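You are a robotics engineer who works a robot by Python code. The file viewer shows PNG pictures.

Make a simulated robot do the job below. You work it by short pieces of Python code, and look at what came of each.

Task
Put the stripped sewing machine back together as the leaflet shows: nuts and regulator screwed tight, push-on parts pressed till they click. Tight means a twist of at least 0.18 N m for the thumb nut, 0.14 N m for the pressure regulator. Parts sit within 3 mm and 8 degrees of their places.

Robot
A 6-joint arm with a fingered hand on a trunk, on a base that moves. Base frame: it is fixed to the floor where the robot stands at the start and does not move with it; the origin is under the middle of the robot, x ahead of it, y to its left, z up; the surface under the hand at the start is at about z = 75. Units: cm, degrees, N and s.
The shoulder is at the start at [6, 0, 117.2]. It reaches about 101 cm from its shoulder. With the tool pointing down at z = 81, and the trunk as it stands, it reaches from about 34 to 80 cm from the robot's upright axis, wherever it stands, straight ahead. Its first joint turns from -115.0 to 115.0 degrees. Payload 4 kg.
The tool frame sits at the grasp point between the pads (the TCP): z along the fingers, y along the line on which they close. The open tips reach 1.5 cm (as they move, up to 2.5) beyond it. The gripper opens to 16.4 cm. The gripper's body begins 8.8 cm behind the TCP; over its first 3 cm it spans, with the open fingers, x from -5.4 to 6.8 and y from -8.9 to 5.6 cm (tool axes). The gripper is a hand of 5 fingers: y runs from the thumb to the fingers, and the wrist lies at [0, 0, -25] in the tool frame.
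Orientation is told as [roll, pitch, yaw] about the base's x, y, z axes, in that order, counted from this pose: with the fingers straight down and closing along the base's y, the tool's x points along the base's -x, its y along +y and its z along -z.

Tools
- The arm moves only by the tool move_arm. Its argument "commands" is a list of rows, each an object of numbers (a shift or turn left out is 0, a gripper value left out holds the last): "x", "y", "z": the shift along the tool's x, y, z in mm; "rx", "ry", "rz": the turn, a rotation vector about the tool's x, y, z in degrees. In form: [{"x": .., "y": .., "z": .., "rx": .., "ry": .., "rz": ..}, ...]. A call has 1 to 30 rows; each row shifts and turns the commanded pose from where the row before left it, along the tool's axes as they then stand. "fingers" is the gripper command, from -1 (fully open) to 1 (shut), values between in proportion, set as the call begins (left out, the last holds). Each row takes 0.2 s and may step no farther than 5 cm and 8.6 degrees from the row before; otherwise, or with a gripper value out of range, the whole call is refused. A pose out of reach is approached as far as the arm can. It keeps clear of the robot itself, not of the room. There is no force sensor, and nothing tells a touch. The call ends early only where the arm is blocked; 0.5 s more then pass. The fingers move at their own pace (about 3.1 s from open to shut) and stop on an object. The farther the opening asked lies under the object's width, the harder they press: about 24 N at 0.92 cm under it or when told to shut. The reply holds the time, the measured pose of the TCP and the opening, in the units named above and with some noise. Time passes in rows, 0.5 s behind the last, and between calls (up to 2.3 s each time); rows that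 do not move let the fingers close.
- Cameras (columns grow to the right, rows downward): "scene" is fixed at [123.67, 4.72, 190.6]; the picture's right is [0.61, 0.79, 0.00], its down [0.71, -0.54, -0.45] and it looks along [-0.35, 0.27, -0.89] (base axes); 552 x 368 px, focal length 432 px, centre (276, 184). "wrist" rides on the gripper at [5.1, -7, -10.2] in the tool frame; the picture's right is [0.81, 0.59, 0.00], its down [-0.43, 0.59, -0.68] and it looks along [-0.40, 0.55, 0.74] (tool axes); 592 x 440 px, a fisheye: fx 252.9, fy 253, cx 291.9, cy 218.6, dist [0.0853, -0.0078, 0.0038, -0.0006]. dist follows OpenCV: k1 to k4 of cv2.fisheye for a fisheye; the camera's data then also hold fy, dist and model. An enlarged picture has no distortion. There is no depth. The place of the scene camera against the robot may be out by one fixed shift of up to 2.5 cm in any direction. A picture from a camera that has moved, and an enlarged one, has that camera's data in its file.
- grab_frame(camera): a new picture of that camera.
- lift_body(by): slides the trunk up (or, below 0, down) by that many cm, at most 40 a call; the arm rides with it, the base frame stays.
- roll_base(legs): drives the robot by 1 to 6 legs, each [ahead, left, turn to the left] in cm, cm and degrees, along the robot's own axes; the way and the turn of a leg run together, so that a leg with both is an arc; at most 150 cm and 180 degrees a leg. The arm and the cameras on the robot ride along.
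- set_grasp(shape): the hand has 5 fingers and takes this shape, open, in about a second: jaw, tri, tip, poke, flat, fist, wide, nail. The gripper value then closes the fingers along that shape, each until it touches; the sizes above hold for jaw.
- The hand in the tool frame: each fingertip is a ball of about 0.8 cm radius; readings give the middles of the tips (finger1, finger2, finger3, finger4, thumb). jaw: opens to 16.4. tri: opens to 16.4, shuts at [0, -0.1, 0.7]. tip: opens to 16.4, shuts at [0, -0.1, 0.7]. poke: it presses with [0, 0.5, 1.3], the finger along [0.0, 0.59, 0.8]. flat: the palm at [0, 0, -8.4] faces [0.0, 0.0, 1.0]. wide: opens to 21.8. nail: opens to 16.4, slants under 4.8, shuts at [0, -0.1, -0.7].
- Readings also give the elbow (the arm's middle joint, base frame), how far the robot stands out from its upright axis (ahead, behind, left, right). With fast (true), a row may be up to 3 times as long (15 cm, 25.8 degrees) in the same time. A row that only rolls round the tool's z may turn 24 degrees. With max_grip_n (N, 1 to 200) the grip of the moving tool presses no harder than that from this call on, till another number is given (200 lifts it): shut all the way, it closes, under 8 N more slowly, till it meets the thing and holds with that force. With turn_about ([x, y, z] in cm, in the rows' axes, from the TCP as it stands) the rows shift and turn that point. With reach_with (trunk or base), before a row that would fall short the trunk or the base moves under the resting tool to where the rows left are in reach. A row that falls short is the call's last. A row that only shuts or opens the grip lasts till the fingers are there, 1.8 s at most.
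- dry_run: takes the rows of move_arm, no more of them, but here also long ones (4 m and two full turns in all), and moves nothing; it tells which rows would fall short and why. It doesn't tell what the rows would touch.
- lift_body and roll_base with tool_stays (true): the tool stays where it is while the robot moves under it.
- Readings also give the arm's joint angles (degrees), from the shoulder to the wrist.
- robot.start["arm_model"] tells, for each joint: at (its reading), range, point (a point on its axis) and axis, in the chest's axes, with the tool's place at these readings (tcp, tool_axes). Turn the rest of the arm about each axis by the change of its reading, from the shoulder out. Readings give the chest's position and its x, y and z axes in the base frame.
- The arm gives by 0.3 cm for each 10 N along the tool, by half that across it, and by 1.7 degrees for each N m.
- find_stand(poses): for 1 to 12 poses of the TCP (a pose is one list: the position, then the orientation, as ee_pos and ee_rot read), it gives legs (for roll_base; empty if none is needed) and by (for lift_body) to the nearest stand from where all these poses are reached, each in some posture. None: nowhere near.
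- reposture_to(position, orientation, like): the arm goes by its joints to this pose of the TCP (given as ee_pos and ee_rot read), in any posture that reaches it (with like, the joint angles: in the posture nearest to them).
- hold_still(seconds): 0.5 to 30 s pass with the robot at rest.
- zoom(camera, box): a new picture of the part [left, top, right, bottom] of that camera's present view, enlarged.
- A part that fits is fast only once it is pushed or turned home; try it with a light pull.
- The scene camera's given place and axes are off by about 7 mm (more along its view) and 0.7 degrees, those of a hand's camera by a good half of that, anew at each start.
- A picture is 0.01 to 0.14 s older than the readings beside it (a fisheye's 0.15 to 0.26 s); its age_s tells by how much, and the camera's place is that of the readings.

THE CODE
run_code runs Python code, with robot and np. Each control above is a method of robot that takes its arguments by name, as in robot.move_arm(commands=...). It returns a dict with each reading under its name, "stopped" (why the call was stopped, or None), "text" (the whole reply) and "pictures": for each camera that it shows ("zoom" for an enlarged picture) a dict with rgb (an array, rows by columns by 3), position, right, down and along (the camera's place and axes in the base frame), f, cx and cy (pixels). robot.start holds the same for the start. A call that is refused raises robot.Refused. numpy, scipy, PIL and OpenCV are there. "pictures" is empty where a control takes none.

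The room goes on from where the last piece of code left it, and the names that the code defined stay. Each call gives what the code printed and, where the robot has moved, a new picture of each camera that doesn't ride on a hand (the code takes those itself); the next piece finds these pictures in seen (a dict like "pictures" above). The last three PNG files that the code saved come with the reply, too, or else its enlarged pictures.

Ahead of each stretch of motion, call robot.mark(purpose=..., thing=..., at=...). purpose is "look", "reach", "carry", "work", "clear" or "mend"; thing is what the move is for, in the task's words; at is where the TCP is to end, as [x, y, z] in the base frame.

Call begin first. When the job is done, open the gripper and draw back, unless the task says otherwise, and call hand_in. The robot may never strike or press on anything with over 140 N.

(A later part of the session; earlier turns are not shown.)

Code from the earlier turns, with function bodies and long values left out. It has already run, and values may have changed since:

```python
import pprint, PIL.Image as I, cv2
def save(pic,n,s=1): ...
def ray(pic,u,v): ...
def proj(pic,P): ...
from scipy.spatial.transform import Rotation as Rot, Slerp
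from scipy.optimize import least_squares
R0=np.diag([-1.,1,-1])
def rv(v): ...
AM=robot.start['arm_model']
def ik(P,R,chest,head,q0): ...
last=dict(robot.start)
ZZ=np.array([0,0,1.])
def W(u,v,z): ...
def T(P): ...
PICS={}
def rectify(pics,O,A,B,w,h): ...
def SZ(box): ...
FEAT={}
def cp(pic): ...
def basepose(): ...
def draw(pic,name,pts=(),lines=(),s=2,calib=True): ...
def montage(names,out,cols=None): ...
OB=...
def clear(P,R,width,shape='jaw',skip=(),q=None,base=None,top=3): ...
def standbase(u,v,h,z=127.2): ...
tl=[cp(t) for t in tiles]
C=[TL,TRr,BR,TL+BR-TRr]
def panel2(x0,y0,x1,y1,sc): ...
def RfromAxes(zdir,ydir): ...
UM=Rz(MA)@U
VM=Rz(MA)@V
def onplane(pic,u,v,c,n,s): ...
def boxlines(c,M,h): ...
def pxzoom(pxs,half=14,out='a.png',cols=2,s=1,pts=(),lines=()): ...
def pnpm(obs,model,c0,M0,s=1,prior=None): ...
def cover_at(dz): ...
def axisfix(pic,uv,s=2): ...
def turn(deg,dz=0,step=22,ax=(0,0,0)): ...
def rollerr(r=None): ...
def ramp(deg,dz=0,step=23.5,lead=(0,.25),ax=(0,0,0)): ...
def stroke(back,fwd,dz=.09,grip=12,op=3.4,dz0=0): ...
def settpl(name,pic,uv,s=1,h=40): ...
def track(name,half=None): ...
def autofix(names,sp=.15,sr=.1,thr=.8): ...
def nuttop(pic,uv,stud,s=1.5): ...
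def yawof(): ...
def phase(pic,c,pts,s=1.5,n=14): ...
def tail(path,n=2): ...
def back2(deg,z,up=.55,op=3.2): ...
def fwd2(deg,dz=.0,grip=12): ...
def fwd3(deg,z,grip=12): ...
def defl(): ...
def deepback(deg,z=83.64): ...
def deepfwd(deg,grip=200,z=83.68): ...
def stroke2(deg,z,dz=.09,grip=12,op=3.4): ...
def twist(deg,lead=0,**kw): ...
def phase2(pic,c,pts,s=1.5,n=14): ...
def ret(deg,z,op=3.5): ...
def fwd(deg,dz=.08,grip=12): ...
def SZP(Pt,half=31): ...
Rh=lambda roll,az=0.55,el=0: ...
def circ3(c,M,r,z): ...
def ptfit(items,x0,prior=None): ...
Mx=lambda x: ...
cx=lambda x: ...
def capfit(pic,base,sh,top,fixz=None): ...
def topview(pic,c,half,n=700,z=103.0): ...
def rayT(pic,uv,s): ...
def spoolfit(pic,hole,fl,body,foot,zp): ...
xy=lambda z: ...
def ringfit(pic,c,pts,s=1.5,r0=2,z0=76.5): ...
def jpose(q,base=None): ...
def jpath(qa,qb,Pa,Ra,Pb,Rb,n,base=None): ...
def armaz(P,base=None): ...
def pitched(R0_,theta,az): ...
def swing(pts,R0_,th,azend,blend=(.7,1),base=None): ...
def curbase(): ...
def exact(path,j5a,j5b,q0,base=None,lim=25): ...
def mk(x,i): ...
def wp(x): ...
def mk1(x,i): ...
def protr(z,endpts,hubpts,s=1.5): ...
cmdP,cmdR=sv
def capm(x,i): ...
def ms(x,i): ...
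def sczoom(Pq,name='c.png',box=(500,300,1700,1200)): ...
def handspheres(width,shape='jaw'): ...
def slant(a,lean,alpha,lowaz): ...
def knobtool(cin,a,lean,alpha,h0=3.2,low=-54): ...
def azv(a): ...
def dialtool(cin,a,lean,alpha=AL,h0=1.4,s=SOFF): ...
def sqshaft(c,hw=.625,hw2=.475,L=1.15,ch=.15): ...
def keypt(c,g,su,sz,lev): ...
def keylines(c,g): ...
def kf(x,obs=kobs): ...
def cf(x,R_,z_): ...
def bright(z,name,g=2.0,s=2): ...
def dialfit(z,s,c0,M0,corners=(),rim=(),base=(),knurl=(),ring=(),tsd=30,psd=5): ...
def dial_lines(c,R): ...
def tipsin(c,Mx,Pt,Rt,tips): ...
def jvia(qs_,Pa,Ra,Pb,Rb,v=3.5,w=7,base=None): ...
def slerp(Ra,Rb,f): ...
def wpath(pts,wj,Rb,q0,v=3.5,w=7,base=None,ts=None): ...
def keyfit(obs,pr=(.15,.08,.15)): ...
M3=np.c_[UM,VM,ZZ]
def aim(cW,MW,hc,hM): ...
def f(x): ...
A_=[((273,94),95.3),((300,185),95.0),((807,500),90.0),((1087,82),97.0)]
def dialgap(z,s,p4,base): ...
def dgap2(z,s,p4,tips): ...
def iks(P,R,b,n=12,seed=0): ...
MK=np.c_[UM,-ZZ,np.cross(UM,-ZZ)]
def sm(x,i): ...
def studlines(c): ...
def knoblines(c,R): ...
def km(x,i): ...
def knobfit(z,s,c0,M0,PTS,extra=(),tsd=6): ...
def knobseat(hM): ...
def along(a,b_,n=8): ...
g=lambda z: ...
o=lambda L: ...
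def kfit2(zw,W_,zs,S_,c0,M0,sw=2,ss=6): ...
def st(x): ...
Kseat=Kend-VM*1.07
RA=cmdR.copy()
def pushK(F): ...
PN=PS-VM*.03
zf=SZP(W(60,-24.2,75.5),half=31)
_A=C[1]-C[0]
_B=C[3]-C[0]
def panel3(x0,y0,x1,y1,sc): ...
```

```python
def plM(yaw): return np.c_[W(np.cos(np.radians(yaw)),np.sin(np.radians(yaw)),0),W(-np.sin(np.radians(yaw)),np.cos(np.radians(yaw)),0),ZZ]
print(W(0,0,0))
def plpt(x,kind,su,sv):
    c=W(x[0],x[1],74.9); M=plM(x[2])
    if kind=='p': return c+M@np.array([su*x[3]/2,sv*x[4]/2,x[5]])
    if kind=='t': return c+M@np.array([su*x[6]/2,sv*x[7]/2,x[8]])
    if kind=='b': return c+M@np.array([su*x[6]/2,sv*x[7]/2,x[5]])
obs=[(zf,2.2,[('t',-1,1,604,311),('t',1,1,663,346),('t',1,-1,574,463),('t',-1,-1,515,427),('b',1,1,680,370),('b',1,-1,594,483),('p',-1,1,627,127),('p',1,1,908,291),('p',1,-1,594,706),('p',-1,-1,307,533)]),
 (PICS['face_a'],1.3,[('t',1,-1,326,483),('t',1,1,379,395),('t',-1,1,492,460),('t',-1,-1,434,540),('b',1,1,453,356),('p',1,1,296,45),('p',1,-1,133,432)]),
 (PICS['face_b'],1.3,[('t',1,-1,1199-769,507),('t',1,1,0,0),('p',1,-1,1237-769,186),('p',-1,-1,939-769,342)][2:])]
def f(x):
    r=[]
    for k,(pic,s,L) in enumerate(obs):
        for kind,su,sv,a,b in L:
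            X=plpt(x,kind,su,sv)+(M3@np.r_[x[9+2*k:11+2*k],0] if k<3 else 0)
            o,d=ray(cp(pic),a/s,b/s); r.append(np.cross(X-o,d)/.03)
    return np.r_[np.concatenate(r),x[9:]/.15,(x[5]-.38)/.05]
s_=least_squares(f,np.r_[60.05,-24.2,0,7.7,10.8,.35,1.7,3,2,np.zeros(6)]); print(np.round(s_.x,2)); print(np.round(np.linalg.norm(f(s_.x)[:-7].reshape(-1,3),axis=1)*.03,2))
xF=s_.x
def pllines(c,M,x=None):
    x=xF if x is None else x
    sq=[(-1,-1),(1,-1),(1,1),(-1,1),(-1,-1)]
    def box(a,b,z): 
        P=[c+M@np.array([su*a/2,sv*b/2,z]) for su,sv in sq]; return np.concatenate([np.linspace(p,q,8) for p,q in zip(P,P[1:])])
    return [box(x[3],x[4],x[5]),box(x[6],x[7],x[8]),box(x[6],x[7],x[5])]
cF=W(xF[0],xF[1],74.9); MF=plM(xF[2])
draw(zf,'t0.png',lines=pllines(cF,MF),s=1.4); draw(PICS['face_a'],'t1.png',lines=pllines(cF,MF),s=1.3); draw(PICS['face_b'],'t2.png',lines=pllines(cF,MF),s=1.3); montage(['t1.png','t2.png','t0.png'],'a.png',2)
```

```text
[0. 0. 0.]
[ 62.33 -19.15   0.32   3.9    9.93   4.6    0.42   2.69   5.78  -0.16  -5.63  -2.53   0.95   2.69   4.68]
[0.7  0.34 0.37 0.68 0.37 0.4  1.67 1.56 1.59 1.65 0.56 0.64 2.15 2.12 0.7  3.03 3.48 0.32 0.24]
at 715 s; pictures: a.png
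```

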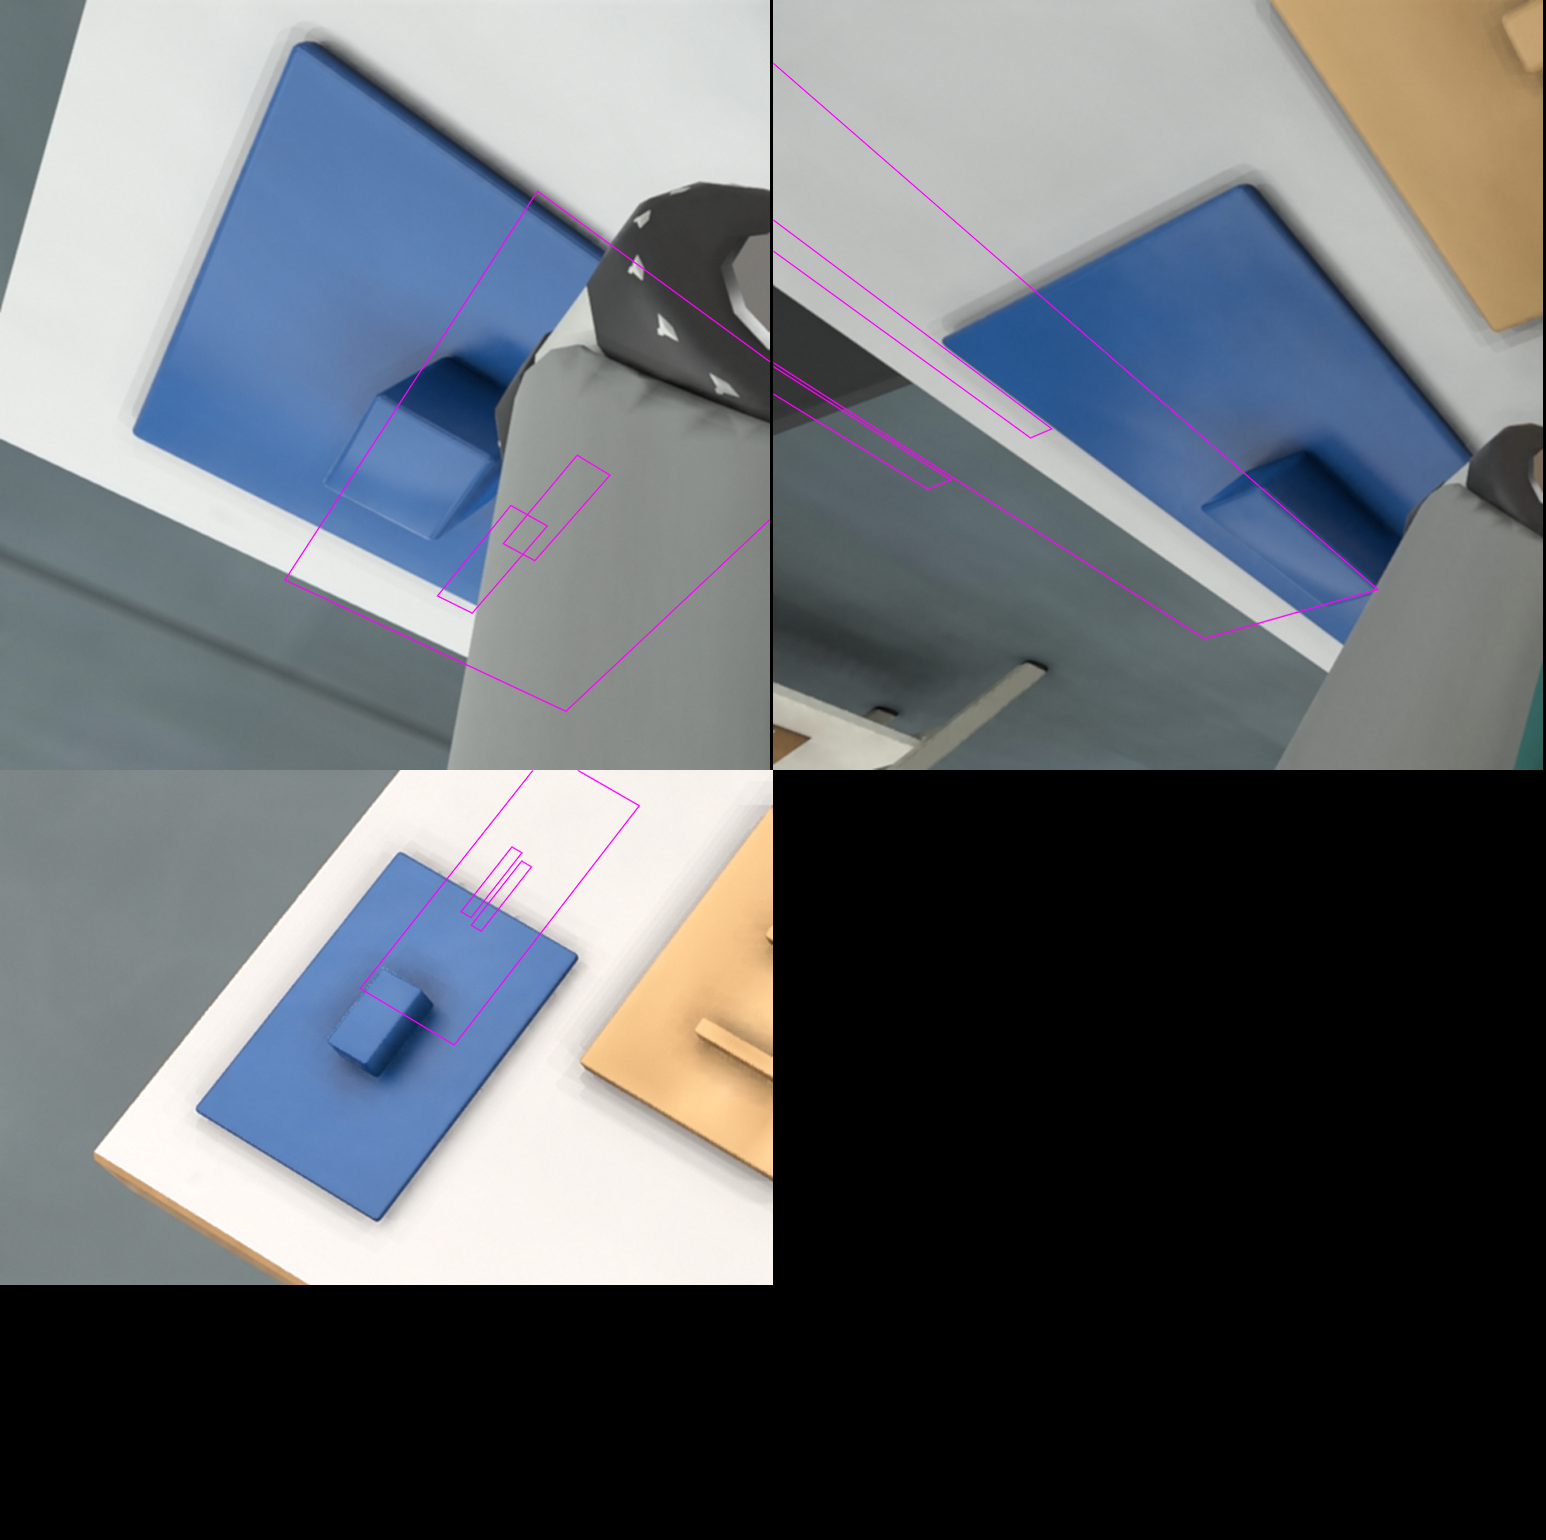

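```python
obs[1]=(obs[1][0],1.3,[(k,-su,sv,a,b) for k,su,sv,a,b in obs[1][2]])
obs[2]=(PICS['face_b'],1.3,[('p',1,-1,1237-769,186),('p',-1,-1,939-769,342),('t',-1,-1,1199-769,507),('b',1,-1,1303-769,452),('t',-1,1,1324-769,604)])
s_=least_squares(f,np.r_[60.05,-24.2,0,7.7,10.8,.35,1.7,3,2,np.zeros(6)]); print(np.round(s_.x,2)); print(np.round(np.linalg.norm(f(s_.x)[:-7].reshape(-1,3),axis=1)*.03,2))
xF=s_.x
cF=W(xF[0],xF[1],74.9); MF=plM(xF[2])
draw(zf,'t0.png',lines=pllines(cF,MF),s=1.4); draw(PICS['face_a'],'t1.png',lines=pllines(cF,MF),s=1.3); draw(PICS['face_b'],'t2.png',lines=pllines(cF,MF),s=1.3); montage(['t1.png','t2.png','t0.png'],'a.png',2)
print(OB.keys())
```

```text
[ 64.41 -19.88  -0.63   5.9    7.13   6.57   0.86   2.15   7.87  -1.27  -5.18  -2.53   4.32   3.8    0.86]
[0.53 0.41 0.43 0.54 0.36 0.39 1.62 1.73 1.63 1.81 0.46 0.26 0.24 0.44 0.33 0.62 0.47 3.37 2.98 1.01 1.26 4.03]
dict_keys(['table', 'plate', 'bed', 'pillar', 'arm', 'head', 'tray', 'stA', 'stB', 'stR', 'shaft', 'foot', 'fillet', 'gstud', 'gpin', 'tstud', 'dshaft', 'leaf', 'gusA0', 'gusA1', 'gusA2', 'gusA3', 'gusA4', 'gusB0', 'gusB1', 'gusB2', 'gusB3', 'gusB4', 'p_rack', 'p_face', 'guide', 'guide2', 'trayF', 'trayR', 'trayA', 'trayB', 'pad', 'cover', 'nutG', 'nutA', 'nutB', 'reg', 'ocap', 'p_board', 'pinC', 'pinR', 'felt', 'spool', 'wheel', 'hub', 'wcap', 'p_faceH', 'dial'])
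at 715 s; pictures: a.png
```

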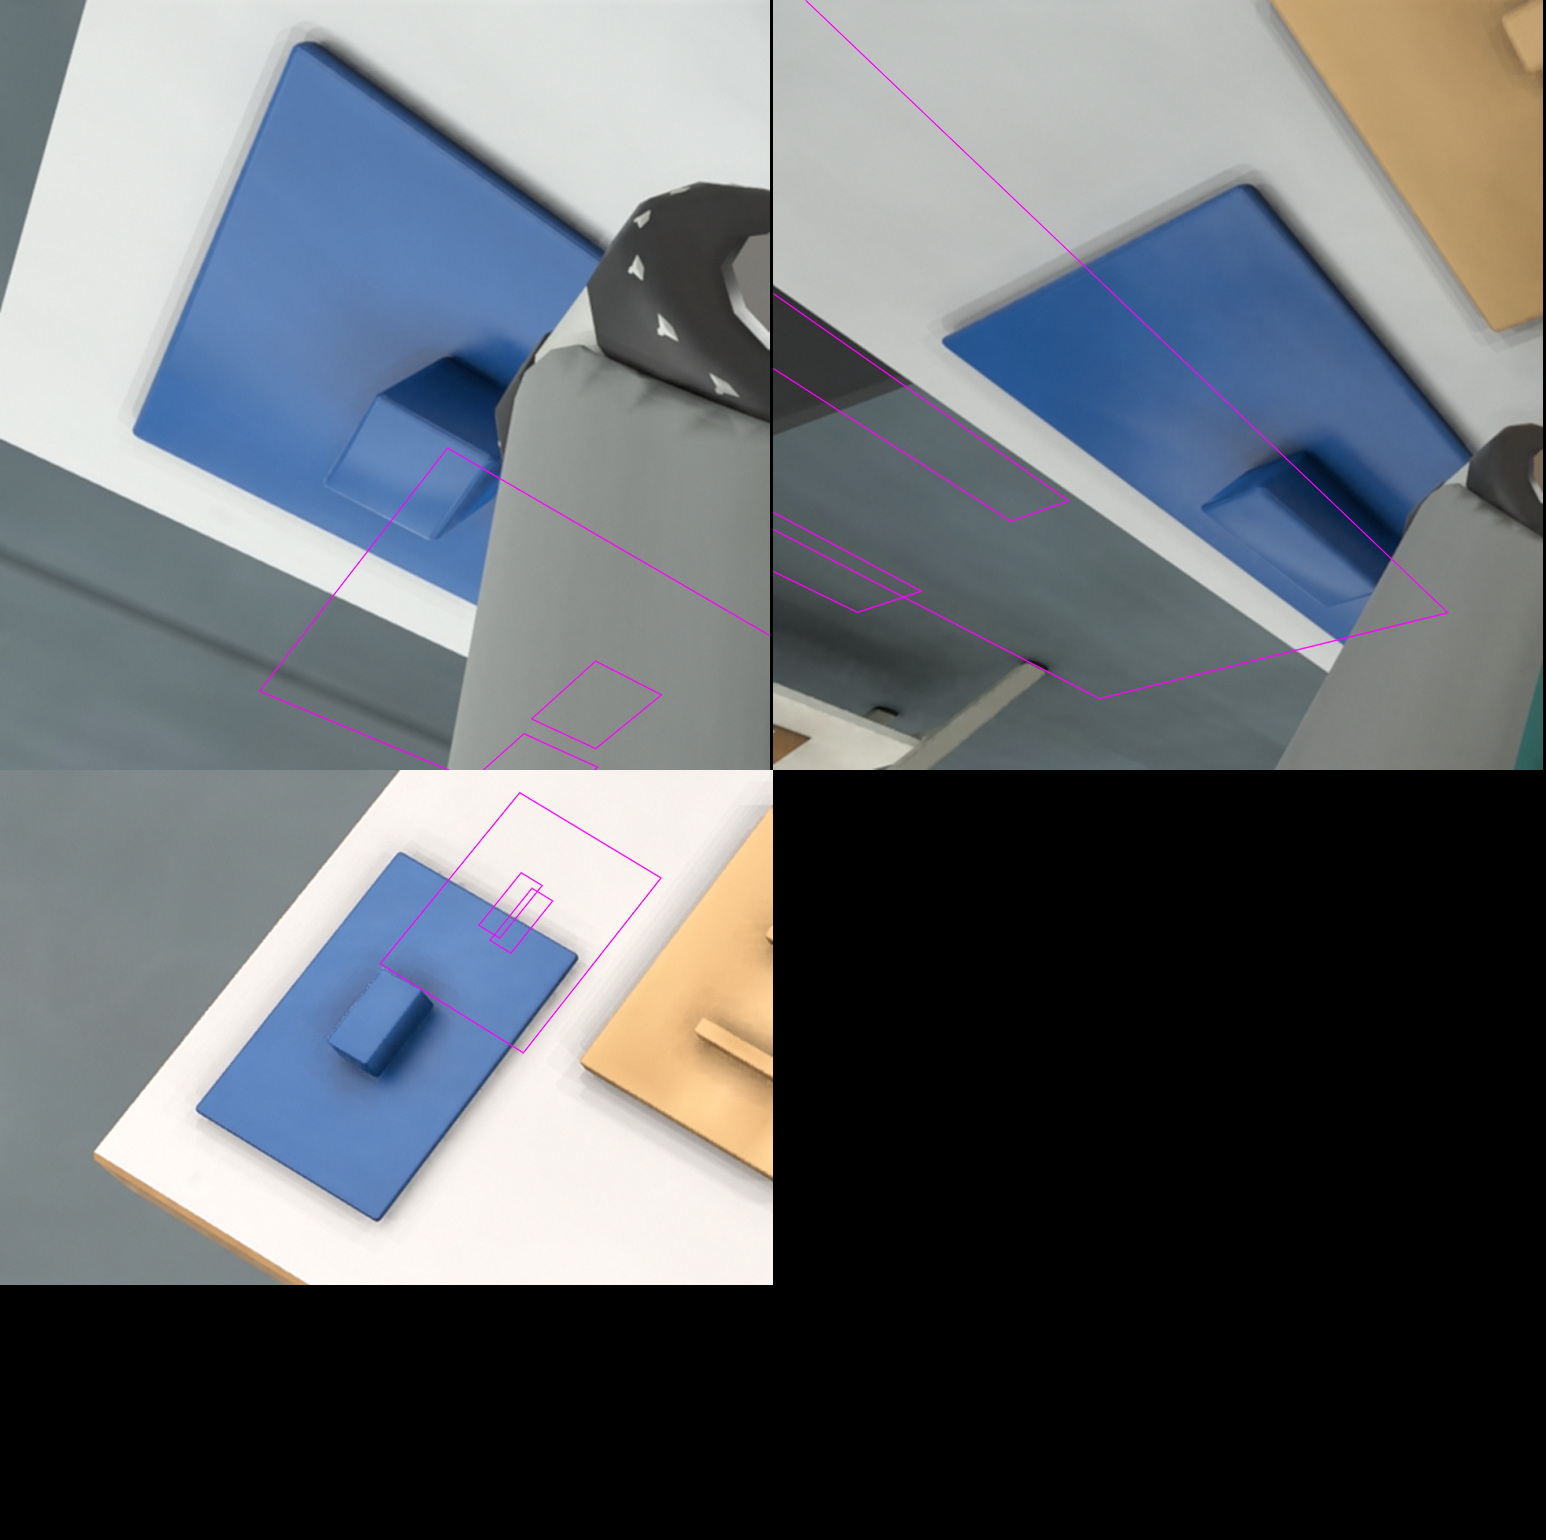

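```python
x0=np.r_[60.05,-24.2,0,7.7,10.8,.35,1.7,3,2]
for k,(pic,s,L) in enumerate(obs):
    print(k,[(kind,su,sv,np.round(proj(cp(pic),plpt(x0,kind,su,sv))*s).astype(int).tolist()) for kind in 'pt' for su in (-1,1) for sv in (-1,1)])
```

```text
0 [('p', -1, -1, [310, 527]), ('p', -1, 1, [632, 129]), ('p', 1, -1, [592, 704]), ('p', 1, 1, [909, 294]), ('t', -1, -1, [513, 420]), ('t', -1, 1, [603, 307]), ('t', 1, -1, [575, 458]), ('t', 1, 1, [665, 345])]
1 [('p', -1, -1, [129, 426]), ('p', -1, 1, [301, 43]), ('p', 1, -1, [582, 655]), ('p', 1, 1, [823, 422]), ('t', -1, -1, [312, 482]), ('t', -1, 1, [368, 394]), ('t', 1, -1, [428, 543]), ('t', 1, 1, [489, 464])]
2 [('p', -1, -1, [609, 673]), ('p', -1, 1, [167, 336]), ('p', 1, -1, [827, 621]), ('p', 1, 1, [472, 185]), ('t', -1, -1, [545, 607]), ('t', -1, 1, [418, 507]), ('t', 1, -1, [603, 591]), ('t', 1, 1, [482, 485])]
at 715 s; pictures: none, as the robot has not moved
```

```python
obs[2]=(PICS['face_b'],1.3,[('p',1,1,1237-769,186),('p',-1,1,939-769,342),('t',-1,1,1199-769,507),('b',1,1,1303-769,452),('t',-1,-1,1324-769,604)])
s_=least_squares(f,np.r_[60.05,-24.2,0,7.7,10.8,.35,1.7,3,2,np.zeros(6)]); print(np.round(s_.x,2)); print(np.round(np.linalg.norm(f(s_.x)[:-7].reshape(-1,3),axis=1)*.03,2))
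xF=s_.x
cF=W(xF[0],xF[1],74.9); MF=plM(xF[2])
print(OB['p_face'],OB['p_faceH'],OB['head'],OB['p_rack'],OB['leaf'],OB['tstud'],OB['dial'])
print(last['joint angles'],basepose(),last['chest position'],{k:last[k] for k in last if 'stands' in k or 'out' in k})
print(last['text'])
```

```text
[ 60.05 -24.27   0.63   7.73  10.89   0.38   1.57   3.     1.84  -0.02   0.04   0.04  -0.01  -0.02  -0.03]
[0.03 0.02 0.05 0.03 0.05 0.03 0.01 0.01 0.03 0.03 0.02 0.03 0.01 0.03 0.03 0.02 0.05 0.03 0.03 0.01 0.08 0.02]
('box', array([64.74, -0.39, 75.1 ]), array([[ 0.93, -0.37,  0.  ],
       [ 0.37,  0.93,  0.  ],
       [ 0.  ,  0.  ,  1.  ]]), array([3.9 , 5.45, 0.2 ]), 0) ('box', array([64.74, -0.39, 76.  ]), array([[ 0.93, -0.37,  0.  ],
       [ 0.37,  0.93,  0.  ],
       [ 0.  ,  0.  ,  1.  ]]), array([1. , 1.5, 1. ]), 0) ('box', array([121.46,  39.35,  96.56]), array([[ 0.93, -0.38,  0.  ],
       [ 0.38,  0.93,  0.  ],
       [ 0.  ,  0.  ,  1.  ]]), array([3.45, 4.38, 5.7 ]), 0.8) ('box', array([66.6 , 25.57, 75.33]), array([[ 0.93, -0.37,  0.  ],
       [ 0.37,  0.93,  0.  ],
       [ 0.  ,  0.  ,  1.  ]]), array([ 4.8 , 18.8 ,  0.41]), 0) ('box', array([94.37, 60.81, 87.94]), array([[ 0.92,  0.19,  0.33],
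       [ 0.38, -0.47, -0.8 ],
       [ 0.  ,  0.86, -0.51]]), array([20.95, 15.14,  0.3 ]), 0) ('cyl', array([113.06,  40.33,  98.42]), array([[ 0.93, -0.  , -0.38],
       [ 0.38, -0.  ,  0.93],
       [ 0.  , -1.  ,  0.  ]]), 0.55, 0.5) ('cyl', array([90.43, 33.74, 90.92]), array([[-0.  , -0.93, -0.38],
       [-0.  , -0.38,  0.93],
       [-1.  ,  0.  ,  0.  ]]), 1.0, 2.5)
[-48.3, 15.2, 0.0, 114.2, -76.8, 37.3, -107.5] [ 84.33  55.74 -89.5 ] [57.79, 82.71, 104.39] {"joints allow a turn about the tool's z of": [280.0, -60.0], 'stands out': [59.5, 32.6, 41.5, 31.1]}
time: 715.0
ee_pos: [111.5, 43.11, 99.29]
ee_rot: [-46.3, 27.5, 45.9]
width: 2.56
shape: jaw
fingertips: [[1.75, -0.56, 0.58], [1.08, 1.47, 0.52], [-1.18, 1.44, 0.55], [-1.77, -0.59, 0.45], [-0.02, -1.71, 0.52]]
joint angles: [-48.3, 15.2, 0.0, 114.2, -76.8, 37.3, -107.5]
elbow: [72.2, 72.67, 137.33]
joints allow a turn about the tool's z of: [280.0, -60.0]
trunk travel left (down, up): [-57.2, 41.8]
robot x, y, heading: [57.89, 82.87, -67.9]
stands out: [59.5, 32.6, 41.5, 31.1]
chest position: [57.79, 82.71, 104.39]
chest axes: [[0.3781, -0.9258, -0.0009], [0.9258, 0.3781, -0.0023], [0.0024, 0.0, 1.0]]
at 715 s; pictures: none, as the robot has not moved
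```

```python
OB['p_faceH']=('box',cF+ZZ*1.1,MF,np.array([.8,1.5,.74]),0)
OB['knob']=('cyl',Kseat+VM*1.8,MK,1.85,1.36); OB['kdisc']=('cyl',Kseat+VM*1.43,MK,.3,1.5)
PG=cF+ZZ*(.38+1.85)
for sgn in (1,-1):
    for tilt in (0,3,6):
        e=-(W(84.3,49.75,0)-W(60,-24.3,0)); e/=np.linalg.norm(e)
        R=rv(np.cross(-ZZ,e)*tilt)@RfromAxes(-ZZ,sgn*MF[:,0])
        print(sgn,tilt,[np.round(q).tolist() for q in iks(PG,R,curbase())])
FS=W(131.7,-7.87,96.05); PSf=FS+UM*2.25
for ub,vb,hb in [(160,56,-90),(170,56,-90),(180,56,-90),(190,58,-90),(200,58,-100)]:
  for zs in (104.4,92):
    o=[]
    for sgn in (1,-1):
        R=RfromAxes(-UM,sgn*VM)
        o.append([np.round(q).astype(int).tolist() for q in iks(PSf,R,standbase(ub,vb,hb,zs))])
    print(ub,vb,zs,o)
```

```text
1 0 []
1 3 []
1 6 [[19.0, 76.0, 0.0, 29.0, -0.0, 69.0, -109.0]]
-1 0 []
-1 3 []
-1 6 [[19.0, 76.0, 0.0, 29.0, -0.0, 69.0, 71.0]]
160 56 104.4 [[], []]
160 56 92 [[], []]
170 56 104.4 [[], []]
170 56 92 [[], []]
180 56 104.4 [[[20, 53, 0, 83, -105, 76, -132], [20, 53, 0, 83, 75, -76, 48]], [[20, 53, 0, 83, 75, -76, -132], [20, 53, 0, 83, -105, 76, 48]]]
180 56 92 [[[20, 41, 0, 84, -102, 73, -143], [20, 41, 0, 84, 78, -73, 37]], [[20, 41, 0, 84, 78, -73, -143], [20, 41, 0, 84, -102, 73, 37]]]
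190 58 104.4 [[[27, 62, 0, 66, -108, 68, -139], [27, 62, 0, 66, 72, -68, 41]], [[27, 62, 0, 66, 72, -68, -139], [27, 62, 0, 66, -108, 68, 41]]]
190 58 92 [[[27, 50, 0, 67, -104, 66, -149], [27, 50, 0, 67, 76, -66, 31]], [[27, 50, 0, 68, 76, -66, -149], [27, 50, 0, 67, -104, 66, 31]]]
200 58 104.4 [[[24, 71, 0, 48, -108, 61, -146], [24, 71, 0, 48, 72, -61, 34]], [[24, 71, 0, 48, 72, -61, -146], [24, 71, 0, 48, -108, 61, 34]]]
200 58 92 [[[24, 60, 0, 50, -103, 58, -156], [24, 60, 0, 50, 77, -58, 24]], [[24, 60, 0, 50, 77, -58, -156], [24, 60, 0, 50, -103, 58, 24]]]
at 715 s; pictures: none, as the robot has not moved
```

```python
zb=SZ([230.,0.,470.,160.]); 
L=[]
bp=basepose()
for z_,r_ in ((20,31.5),(2,31.5)): L.append([W(bp[0]+r_*np.cos(t),bp[1]+r_*np.sin(t),z_) for t in np.linspace(0,2*np.pi,60)])
L.append([W(u,32,74.9) for u in np.linspace(54,193,20)])
draw(zb,'a.png',lines=L,s=2.4)
print([k for k in PICS if 'full' in k][-60:])
print(AM['point'] if isinstance(AM,dict) else AM)
```

```text
['w154_full', 'w155_full', 'w156_full', 'w157_full', 'w158_full', 'w159_full', 'w160_full', 'w161_full', 'w162_full', 'w163_full', 'w164_full', 'w165_full', 'w166_full', 'w167_full', 'w168_full', 'w169_full', 'w170_full', 'w171_full', 'w172_full', 'w173_full', 'w174_full', 'w175_full', 'w176_full', 'w177_full', 'w178_full', 'w179_full', 'w180_full', 'w181_full', 'w182_full', 'w183_full', 'w184_full', 'w185_full', 'w186_full', 'w187_full', 'w188_full', 'w189_full', 'w190_full', 'w191_full', 'w192_full', 'w193_full', 'w194_full', 'w195_full', 'w196_full', 'w197_full', 'w198_full', 'w199_full', 'w200_full', 'w201_full', 'w202_full', 'w203_full', 'w204_full', 'w205_full', 'w206_full', 'w207_full', 'w208_full', 'w209_full', 'w210_full', 'w211_full', 'w212_full', 'w213_full']
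[[5.9, -0.17, -9.96], [5.89, -0.19, 0.04], [6.99, 0.45, 10.55], [12.85, 3.92, 34.6], [24.44, 10.81, 35.51], [47.47, 24.51, 29.37], [47.47, 24.52, 22.37]]
at 715 s; pictures: a.png
```

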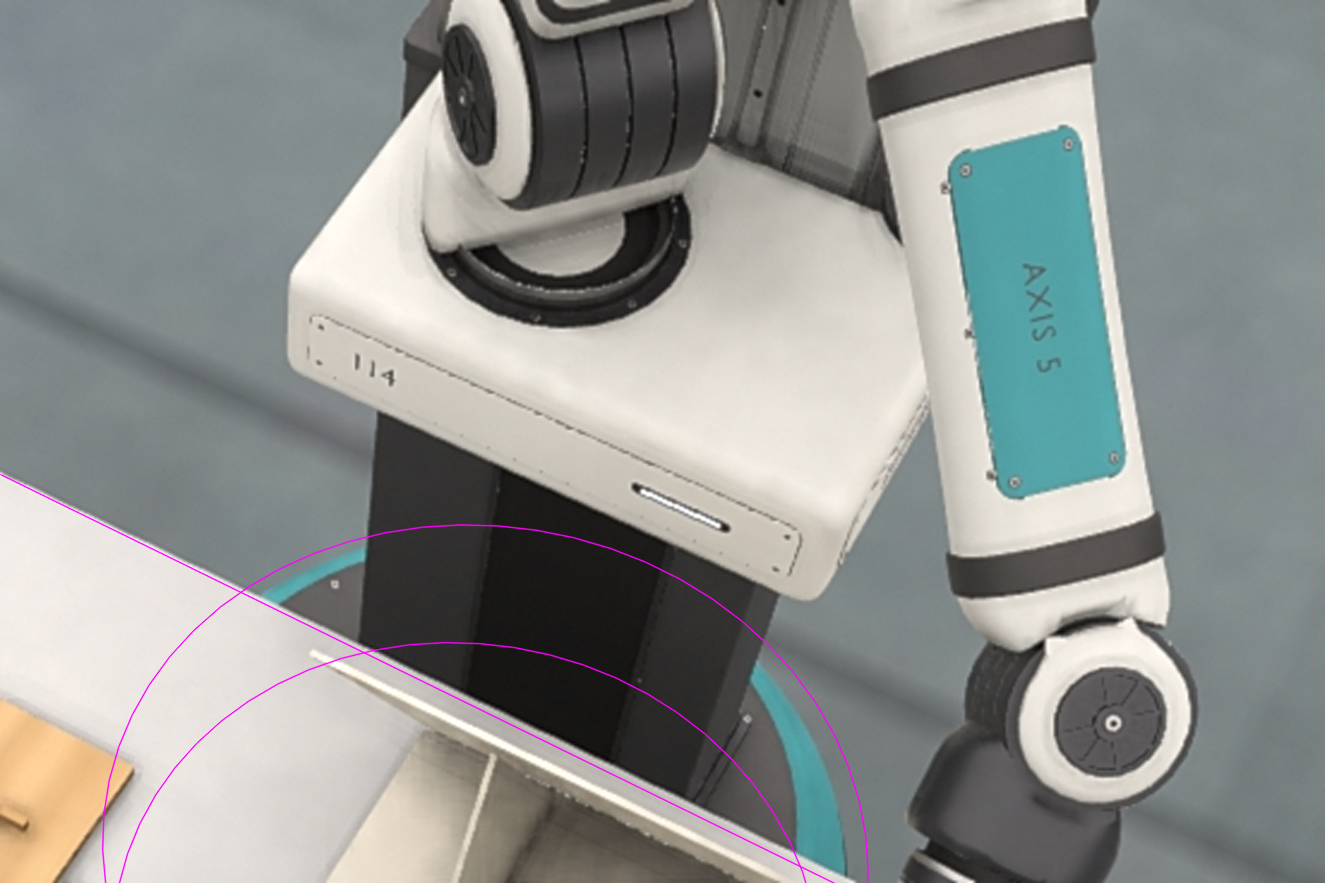

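```python
for px in [(293,278),(833,525)]: print('chest top front',T(onplane(zb,*px,ZZ*93.5,ZZ,2.4)))
zl=SZ([130.,255.,220.,315.]); 
L=[[W(u,v,z) for z in np.linspace(0,72,10)] for u,v in [(53.9,-32),(58.9,-27),(63.9,-22)]]
draw(zl,'a.png',lines=L,s=2)
for k,p in PICS.items():
    if k.endswith('_full'):
        a=p['along']; t=T(p['position'])
        if abs(a[2])<.55: print(k,t,np.round(T(a),2))
```

```text
chest top front [73.81 39.28 93.5 ]
chest top front [105.25  39.18  93.5 ]
w170_full [64.47 -0.71 99.33] [ 0.74 -0.65 -0.15]
w171_full [72.96 -0.53 99.13] [ 0.74 -0.65 -0.15]
w172_full [78.26 -0.35 99.27] [ 0.74 -0.65 -0.15]
w173_full [78.42 -0.44 99.25] [ 0.74 -0.65 -0.15]
w174_full [77.48 -0.26 99.2 ] [ 0.74 -0.65 -0.15]
w175_full [78.51 -0.29 99.22] [ 0.74 -0.65 -0.15]
w178_full [69.45 -0.5  99.62] [ 0.74 -0.65 -0.15]
w179_full [74.85 -0.39 99.46] [ 0.74 -0.65 -0.15]
w180_full [75.09 -0.27 99.41] [ 0.74 -0.65 -0.15]
w181_full [75.41 -0.35 99.47] [ 0.74 -0.66 -0.15]
w182_full [74.68 -0.38 99.59] [ 0.74 -0.65 -0.15]
w183_full [74.6  -0.33 99.5 ] [ 0.74 -0.65 -0.15]
w187_full [45.09 -8.3  81.45] [ 0.96 -0.05 -0.27]
w188_full [45.12 -8.33 81.46] [ 0.96 -0.05 -0.27]
w189_full [45.22 -8.45 83.59] [ 0.96 -0.05 -0.27]
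w190_full [78.16  8.62 96.2 ] [ 0.88 -0.24 -0.41]
w191_full [84.11  5.92 96.18] [ 0.88 -0.26 -0.39]
w192_full [84.42  3.72 96.05] [ 0.88 -0.25 -0.39]
w193_full [84.31  3.45 96.11] [ 0.88 -0.25 -0.39]
w194_full [84.07  5.72 96.07] [ 0.88 -0.25 -0.39]
w195_full [84.46  4.72 95.97] [ 0.88 -0.25 -0.39]
w196_full [84.25  4.81 95.99] [ 0.88 -0.25 -0.4 ]
w197_full [84.57  3.75 96.04] [ 0.88 -0.26 -0.39]
w198_full [84.38  3.66 96.01] [ 0.88 -0.26 -0.39]
w199_full [84.41  4.24 96.12] [ 0.88 -0.26 -0.39]
w200_full [68.13  7.57 97.52] [ 0.88 -0.26 -0.39]
w201_full [71.88 14.65 85.31] [ 0.59 -0.77 -0.23]
w202_full [72.47 13.53 82.3 ] [ 0.59 -0.77 -0.23]
w203_full [72.59 13.76 82.37] [ 0.59 -0.77 -0.23]
w204_full [72.61 13.68 85.38] [ 0.59 -0.77 -0.23]
at 715 s; pictures: a.png
```

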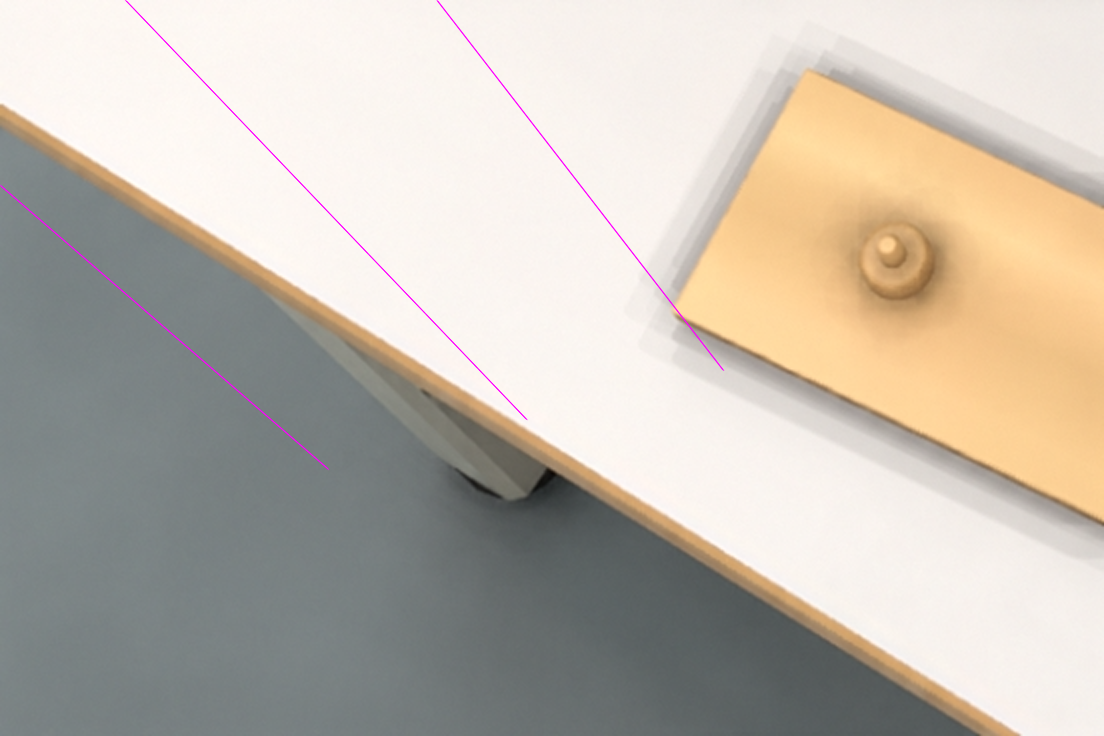

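```python
for px in [(455,468),(510,500),(553,475)]: print('foot',T(onplane(zl,*px,ZZ*1.,ZZ,2)))
ks=[k for k in PICS if k.endswith('_full')]
print([(k,np.round(T(PICS[k]['position'])).tolist()) for k in ks[:14]])
fs=[]
for i,k in enumerate(ks[:4]+['w200_full','w205_full']):
    save(PICS[k],'t%d.png'%i,1); fs.append('t%d.png'%i)
montage(fs,'a.png',3)
save(robot.start['pictures']['wrist'],'b.png',2)
```

```text
foot [ 58.04 -29.72   1.  ]
foot [ 60.38 -29.63   1.  ]
foot [ 61.16 -28.15   1.  ]
[('w0_full', [46.0, 1.0, 131.0]), ('w1_full', [60.0, 45.0, 119.0]), ('w2_full', [60.0, 45.0, 128.0]), ('w3_full', [83.0, 17.0, 129.0]), ('w4_full', [83.0, 22.0, 94.0]), ('w5_full', [83.0, 22.0, 88.0]), ('w6_full', [83.0, 22.0, 90.0]), ('w7_full', [83.0, 25.0, 90.0]), ('w8_full', [83.0, 25.0, 88.0]), ('w9_full', [83.0, 25.0, 89.0]), ('w10_full', [118.0, 2.0, 97.0]), ('w11_full', [119.0, 0.0, 93.0]), ('w12_full', [119.0, 0.0, 92.0]), ('w13_full', [119.0, 0.0, 92.0])]
at 715 s; pictures: a.png, b.png
```

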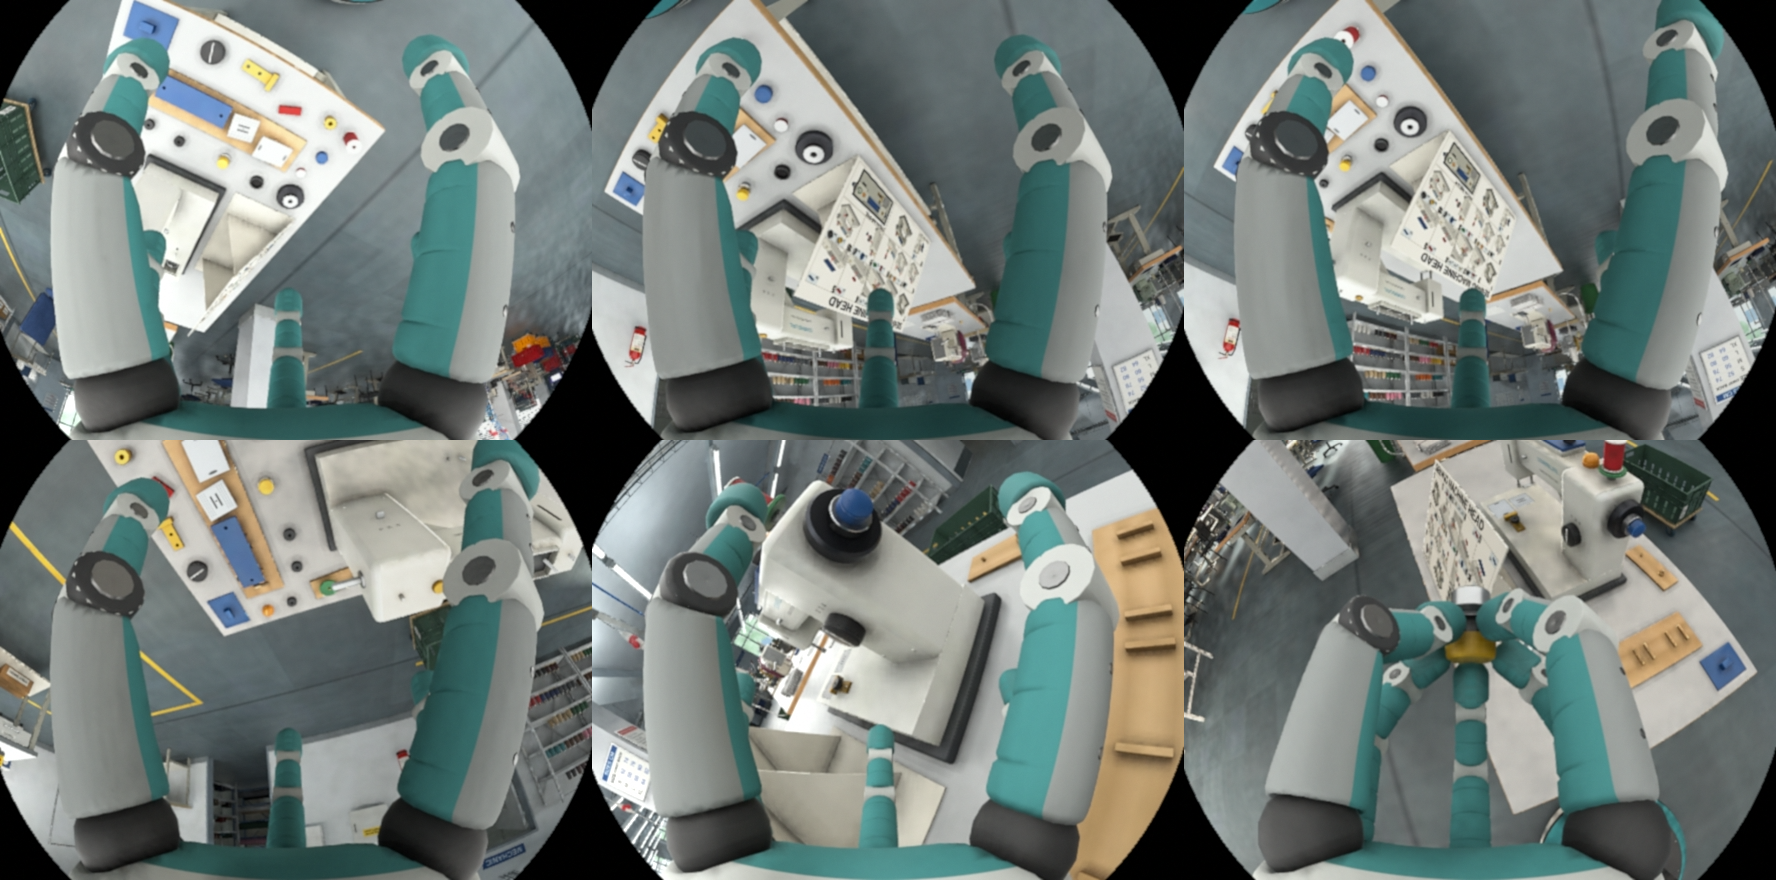

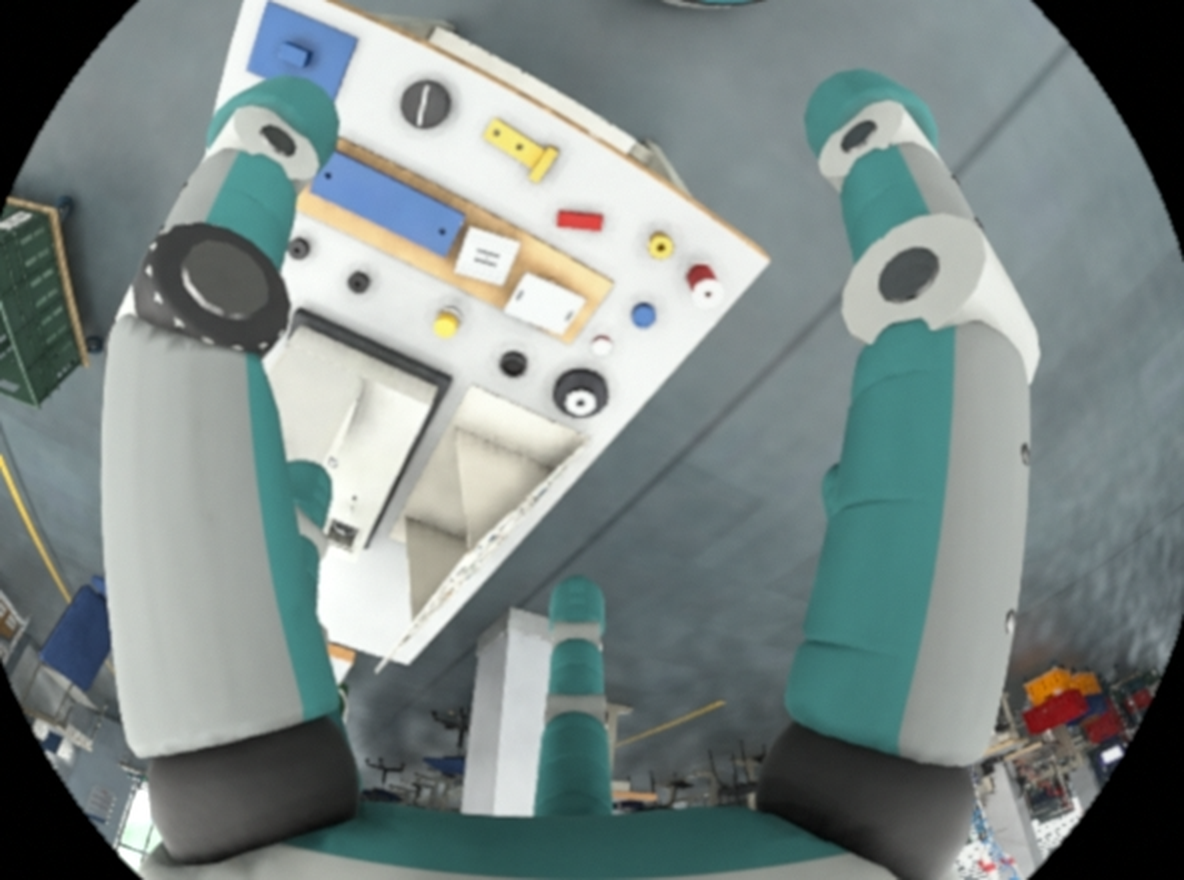

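```python
RG=RfromAxes(-ZZ,MF[:,0])
e=-(W(84.3,49.75,0)-W(60,-24.3,0)); e/=np.linalg.norm(e)
for ub,vb in [(84.33,55.74),(86,53),(88,50.5),(88.5,50)]:
    for zs in (104.4,108,112,116,120):
        o=[]
        for tilt in (0,2,4):
            R=rv(np.cross(-ZZ,e)*tilt)@RG
            q,er=ik(PG,R,*standbase(ub,vb,-89.5,zs),np.array([19,70,0,35,0,70,-109.])); o.append((tilt,np.round(q[[1,3,5]]).astype(int).tolist(),round(er,2)))
        print(ub,vb,zs,o)
def rpyof(R): 
    return Rot.from_matrix(R@R0.T).as_euler('xyz',degrees=True)
print(rpyof(cmdR),last['ee_rot'])
print(robot.find_stand(poses=[[float(x) for x in np.r_[PG,rpyof(RG)]],[float(x) for x in np.r_[PG+ZZ*8,rpyof(RG)]]])['text'])
```

```text
84.33 55.74 104.4 [(0, [85, 12, 80], np.float64(1.18)), (2, [85, 12, 79], np.float64(0.64)), (4, [86, 12, 79], np.float64(0.09))]
84.33 55.74 108 [(0, [88, 12, 77], np.float64(1.3)), (2, [88, 12, 76], np.float64(0.76)), (4, [88, 12, 76], np.float64(0.22))]
84.33 55.74 112 [(0, [91, 12, 74], np.float64(1.56)), (2, [91, 12, 73], np.float64(1.02)), (4, [91, 12, 72], np.float64(0.48))]
84.33 55.74 116 [(0, [94, 12, 70], np.float64(1.96)), (2, [94, 12, 69], np.float64(1.42)), (4, [94, 12, 68], np.float64(0.88))]
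84.33 55.74 120 [(0, [97, 12, 66], np.float64(2.49)), (2, [97, 12, 65], np.float64(1.95)), (4, [97, 12, 64], np.float64(1.42))]
86 53 104.4 [(0, [81, 19, 79], np.float64(0.0)), (2, [75, 31, 72], np.float64(0.0)), (4, [72, 38, 67], np.float64(0.0))]
86 53 108 [(0, [88, 12, 80], np.float64(0.02)), (2, [79, 29, 70], np.float64(0.0)), (4, [75, 36, 65], np.float64(0.0))]
86 53 112 [(0, [91, 12, 76], np.float64(0.28)), (2, [85, 24, 69], np.float64(0.0)), (4, [80, 33, 63], np.float64(0.0))]
86 53 116 [(0, [94, 12, 73], np.float64(0.68)), (2, [94, 12, 72], np.float64(0.14)), (4, [86, 27, 63], np.float64(0.0))]
86 53 120 [(0, [97, 12, 68], np.float64(1.2)), (2, [97, 12, 67], np.float64(0.67)), (4, [97, 12, 67], np.float64(0.13))]
88 50.5 104.4 [(0, [72, 37, 71], np.float64(0.0)), (2, [69, 42, 67], np.float64(0.0)), (4, [67, 47, 62], np.float64(0.0))]
88 50.5 108 [(0, [76, 35, 69], np.float64(0.0)), (2, [73, 41, 64], np.float64(0.0)), (4, [70, 46, 60], np.float64(0.0))]
88 50.5 112 [(0, [81, 32, 68], np.float64(0.0)), (2, [77, 38, 62], np.float64(0.0)), (4, [75, 43, 58], np.float64(0.0))]
88 50.5 116 [(0, [87, 25, 68], np.float64(0.0)), (2, [83, 34, 62], np.float64(0.0)), (4, [80, 40, 57], np.float64(0.0))]
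88 50.5 120 [(0, [97, 12, 70], np.float64(0.2)), (2, [90, 25, 62], np.float64(0.0)), (4, [86, 34, 56], np.float64(0.0))]
88.5 50 104.4 [(0, [71, 39, 70], np.float64(0.0)), (2, [68, 44, 66], np.float64(0.0)), (4, [66, 48, 62], np.float64(0.0))]
88.5 50 108 [(0, [75, 37, 68], np.float64(0.0)), (2, [72, 43, 64], np.float64(0.0)), (4, [70, 47, 59], np.float64(0.0))]
88.5 50 112 [(0, [79, 34, 66], np.float64(0.0)), (2, [76, 40, 62], np.float64(0.0)), (4, [74, 45, 57], np.float64(0.0))]
88.5 50 116 [(0, [85, 28, 66], np.float64(0.0)), (2, [82, 36, 61], np.float64(0.0)), (4, [79, 41, 56], np.float64(0.0))]
88.5 50 120 [(0, [97, 12, 71], np.float64(0.03)), (2, [89, 28, 61], np.float64(0.0)), (4, [85, 36, 55], np.float64(0.0))]
[-46.43  27.3   45.92] [-46.3, 27.5, 45.9]
legs: [[37.5, -67.5, 0.0]]
by: 0.0
at 715 s; pictures: scene
```

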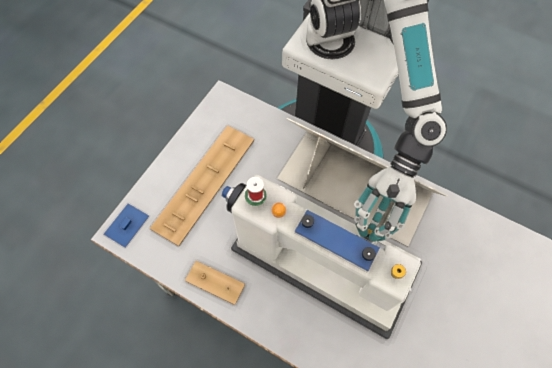

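```python
for wd in (2.6,3.2,3.8,4.4,5.2):
    print(wd,[clear(PN+d,RA,wd,'jaw',skip=('tstud',),top=3) for d in (0*ZZ,)])
for d in [ZZ*.5+VM*.2,ZZ*1+VM*.4-UM*.1,ZZ*2+VM*.8-UM*.3,ZZ*3+VM*1.3-UM*.5,ZZ*5+VM*2-UM*1]:
    print(T(d),[clear(PN+d,RA,wd,'jaw',skip=('tstud',),top=3) for wd in (3.8,4.6)])
save(PICS['w1_full'],'a.png',2)
```

```text
2.6 [[(-0.3, 'knob', 'tip4'), (-0.1, 'kdisc', 'nail'), (0.9, 'head', 'f5')]]
3.2 [[(0.0, 'knob', 'tip4'), (0.2, 'kdisc', 'tip5'), (0.7, 'head', 'f5')]]
3.8 [[(0.3, 'knob', 'tip4'), (0.4, 'kdisc', 'tip5'), (0.6, 'head', 'f5')]]
4.4 [[(0.5, 'head', 'f5'), (0.6, 'knob', 'tip4'), (0.7, 'kdisc', 'tip5')]]
5.2 [[(0.3, 'head', 'f5'), (0.9, 'arm', 'nail'), (1.0, 'kdisc', 'tip5')]]
[-0.   0.2  0.5] [[(0.4, 'knob', 'tip4'), (0.9, 'head', 'f5'), (0.9, 'kdisc', 'tip5')], [(0.7, 'head', 'f5'), (0.8, 'knob', 'tip4'), (1.2, 'arm', 'nail')]]
[-0.1  0.4  1. ] [[(0.5, 'knob', 'tip4'), (1.2, 'head', 'f5'), (1.3, 'kdisc', 'nail')], [(0.8, 'knob', 'tip4'), (1.0, 'head', 'f5'), (1.4, 'arm', 'nail')]]
[-0.31  0.8   2.  ] [[(1.0, 'knob', 'tip4'), (1.8, 'head', 'f5'), (2.1, 'arm', 'nail')], [(1.2, 'knob', 'tip4'), (1.6, 'head', 'f5'), (1.9, 'arm', 'nail')]]
[-0.51  1.3   3.  ] [[(1.6, 'knob', 'nail'), (2.6, 'head', 'f5'), (2.7, 'arm', 'nail')], [(1.8, 'knob', 'nail'), (2.5, 'head', 'tip5'), (2.6, 'arm', 'nail')]]
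[-1.02  1.99  5.  ] [[(2.8, 'knob', 'nail'), (4.1, 'cover', 'nail'), (4.1, 'head', 'nail')], [(2.9, 'knob', 'nail'), (3.9, 'cover', 'nail'), (3.9, 'head', 'nail')]]
at 715 s; pictures: a.png
```

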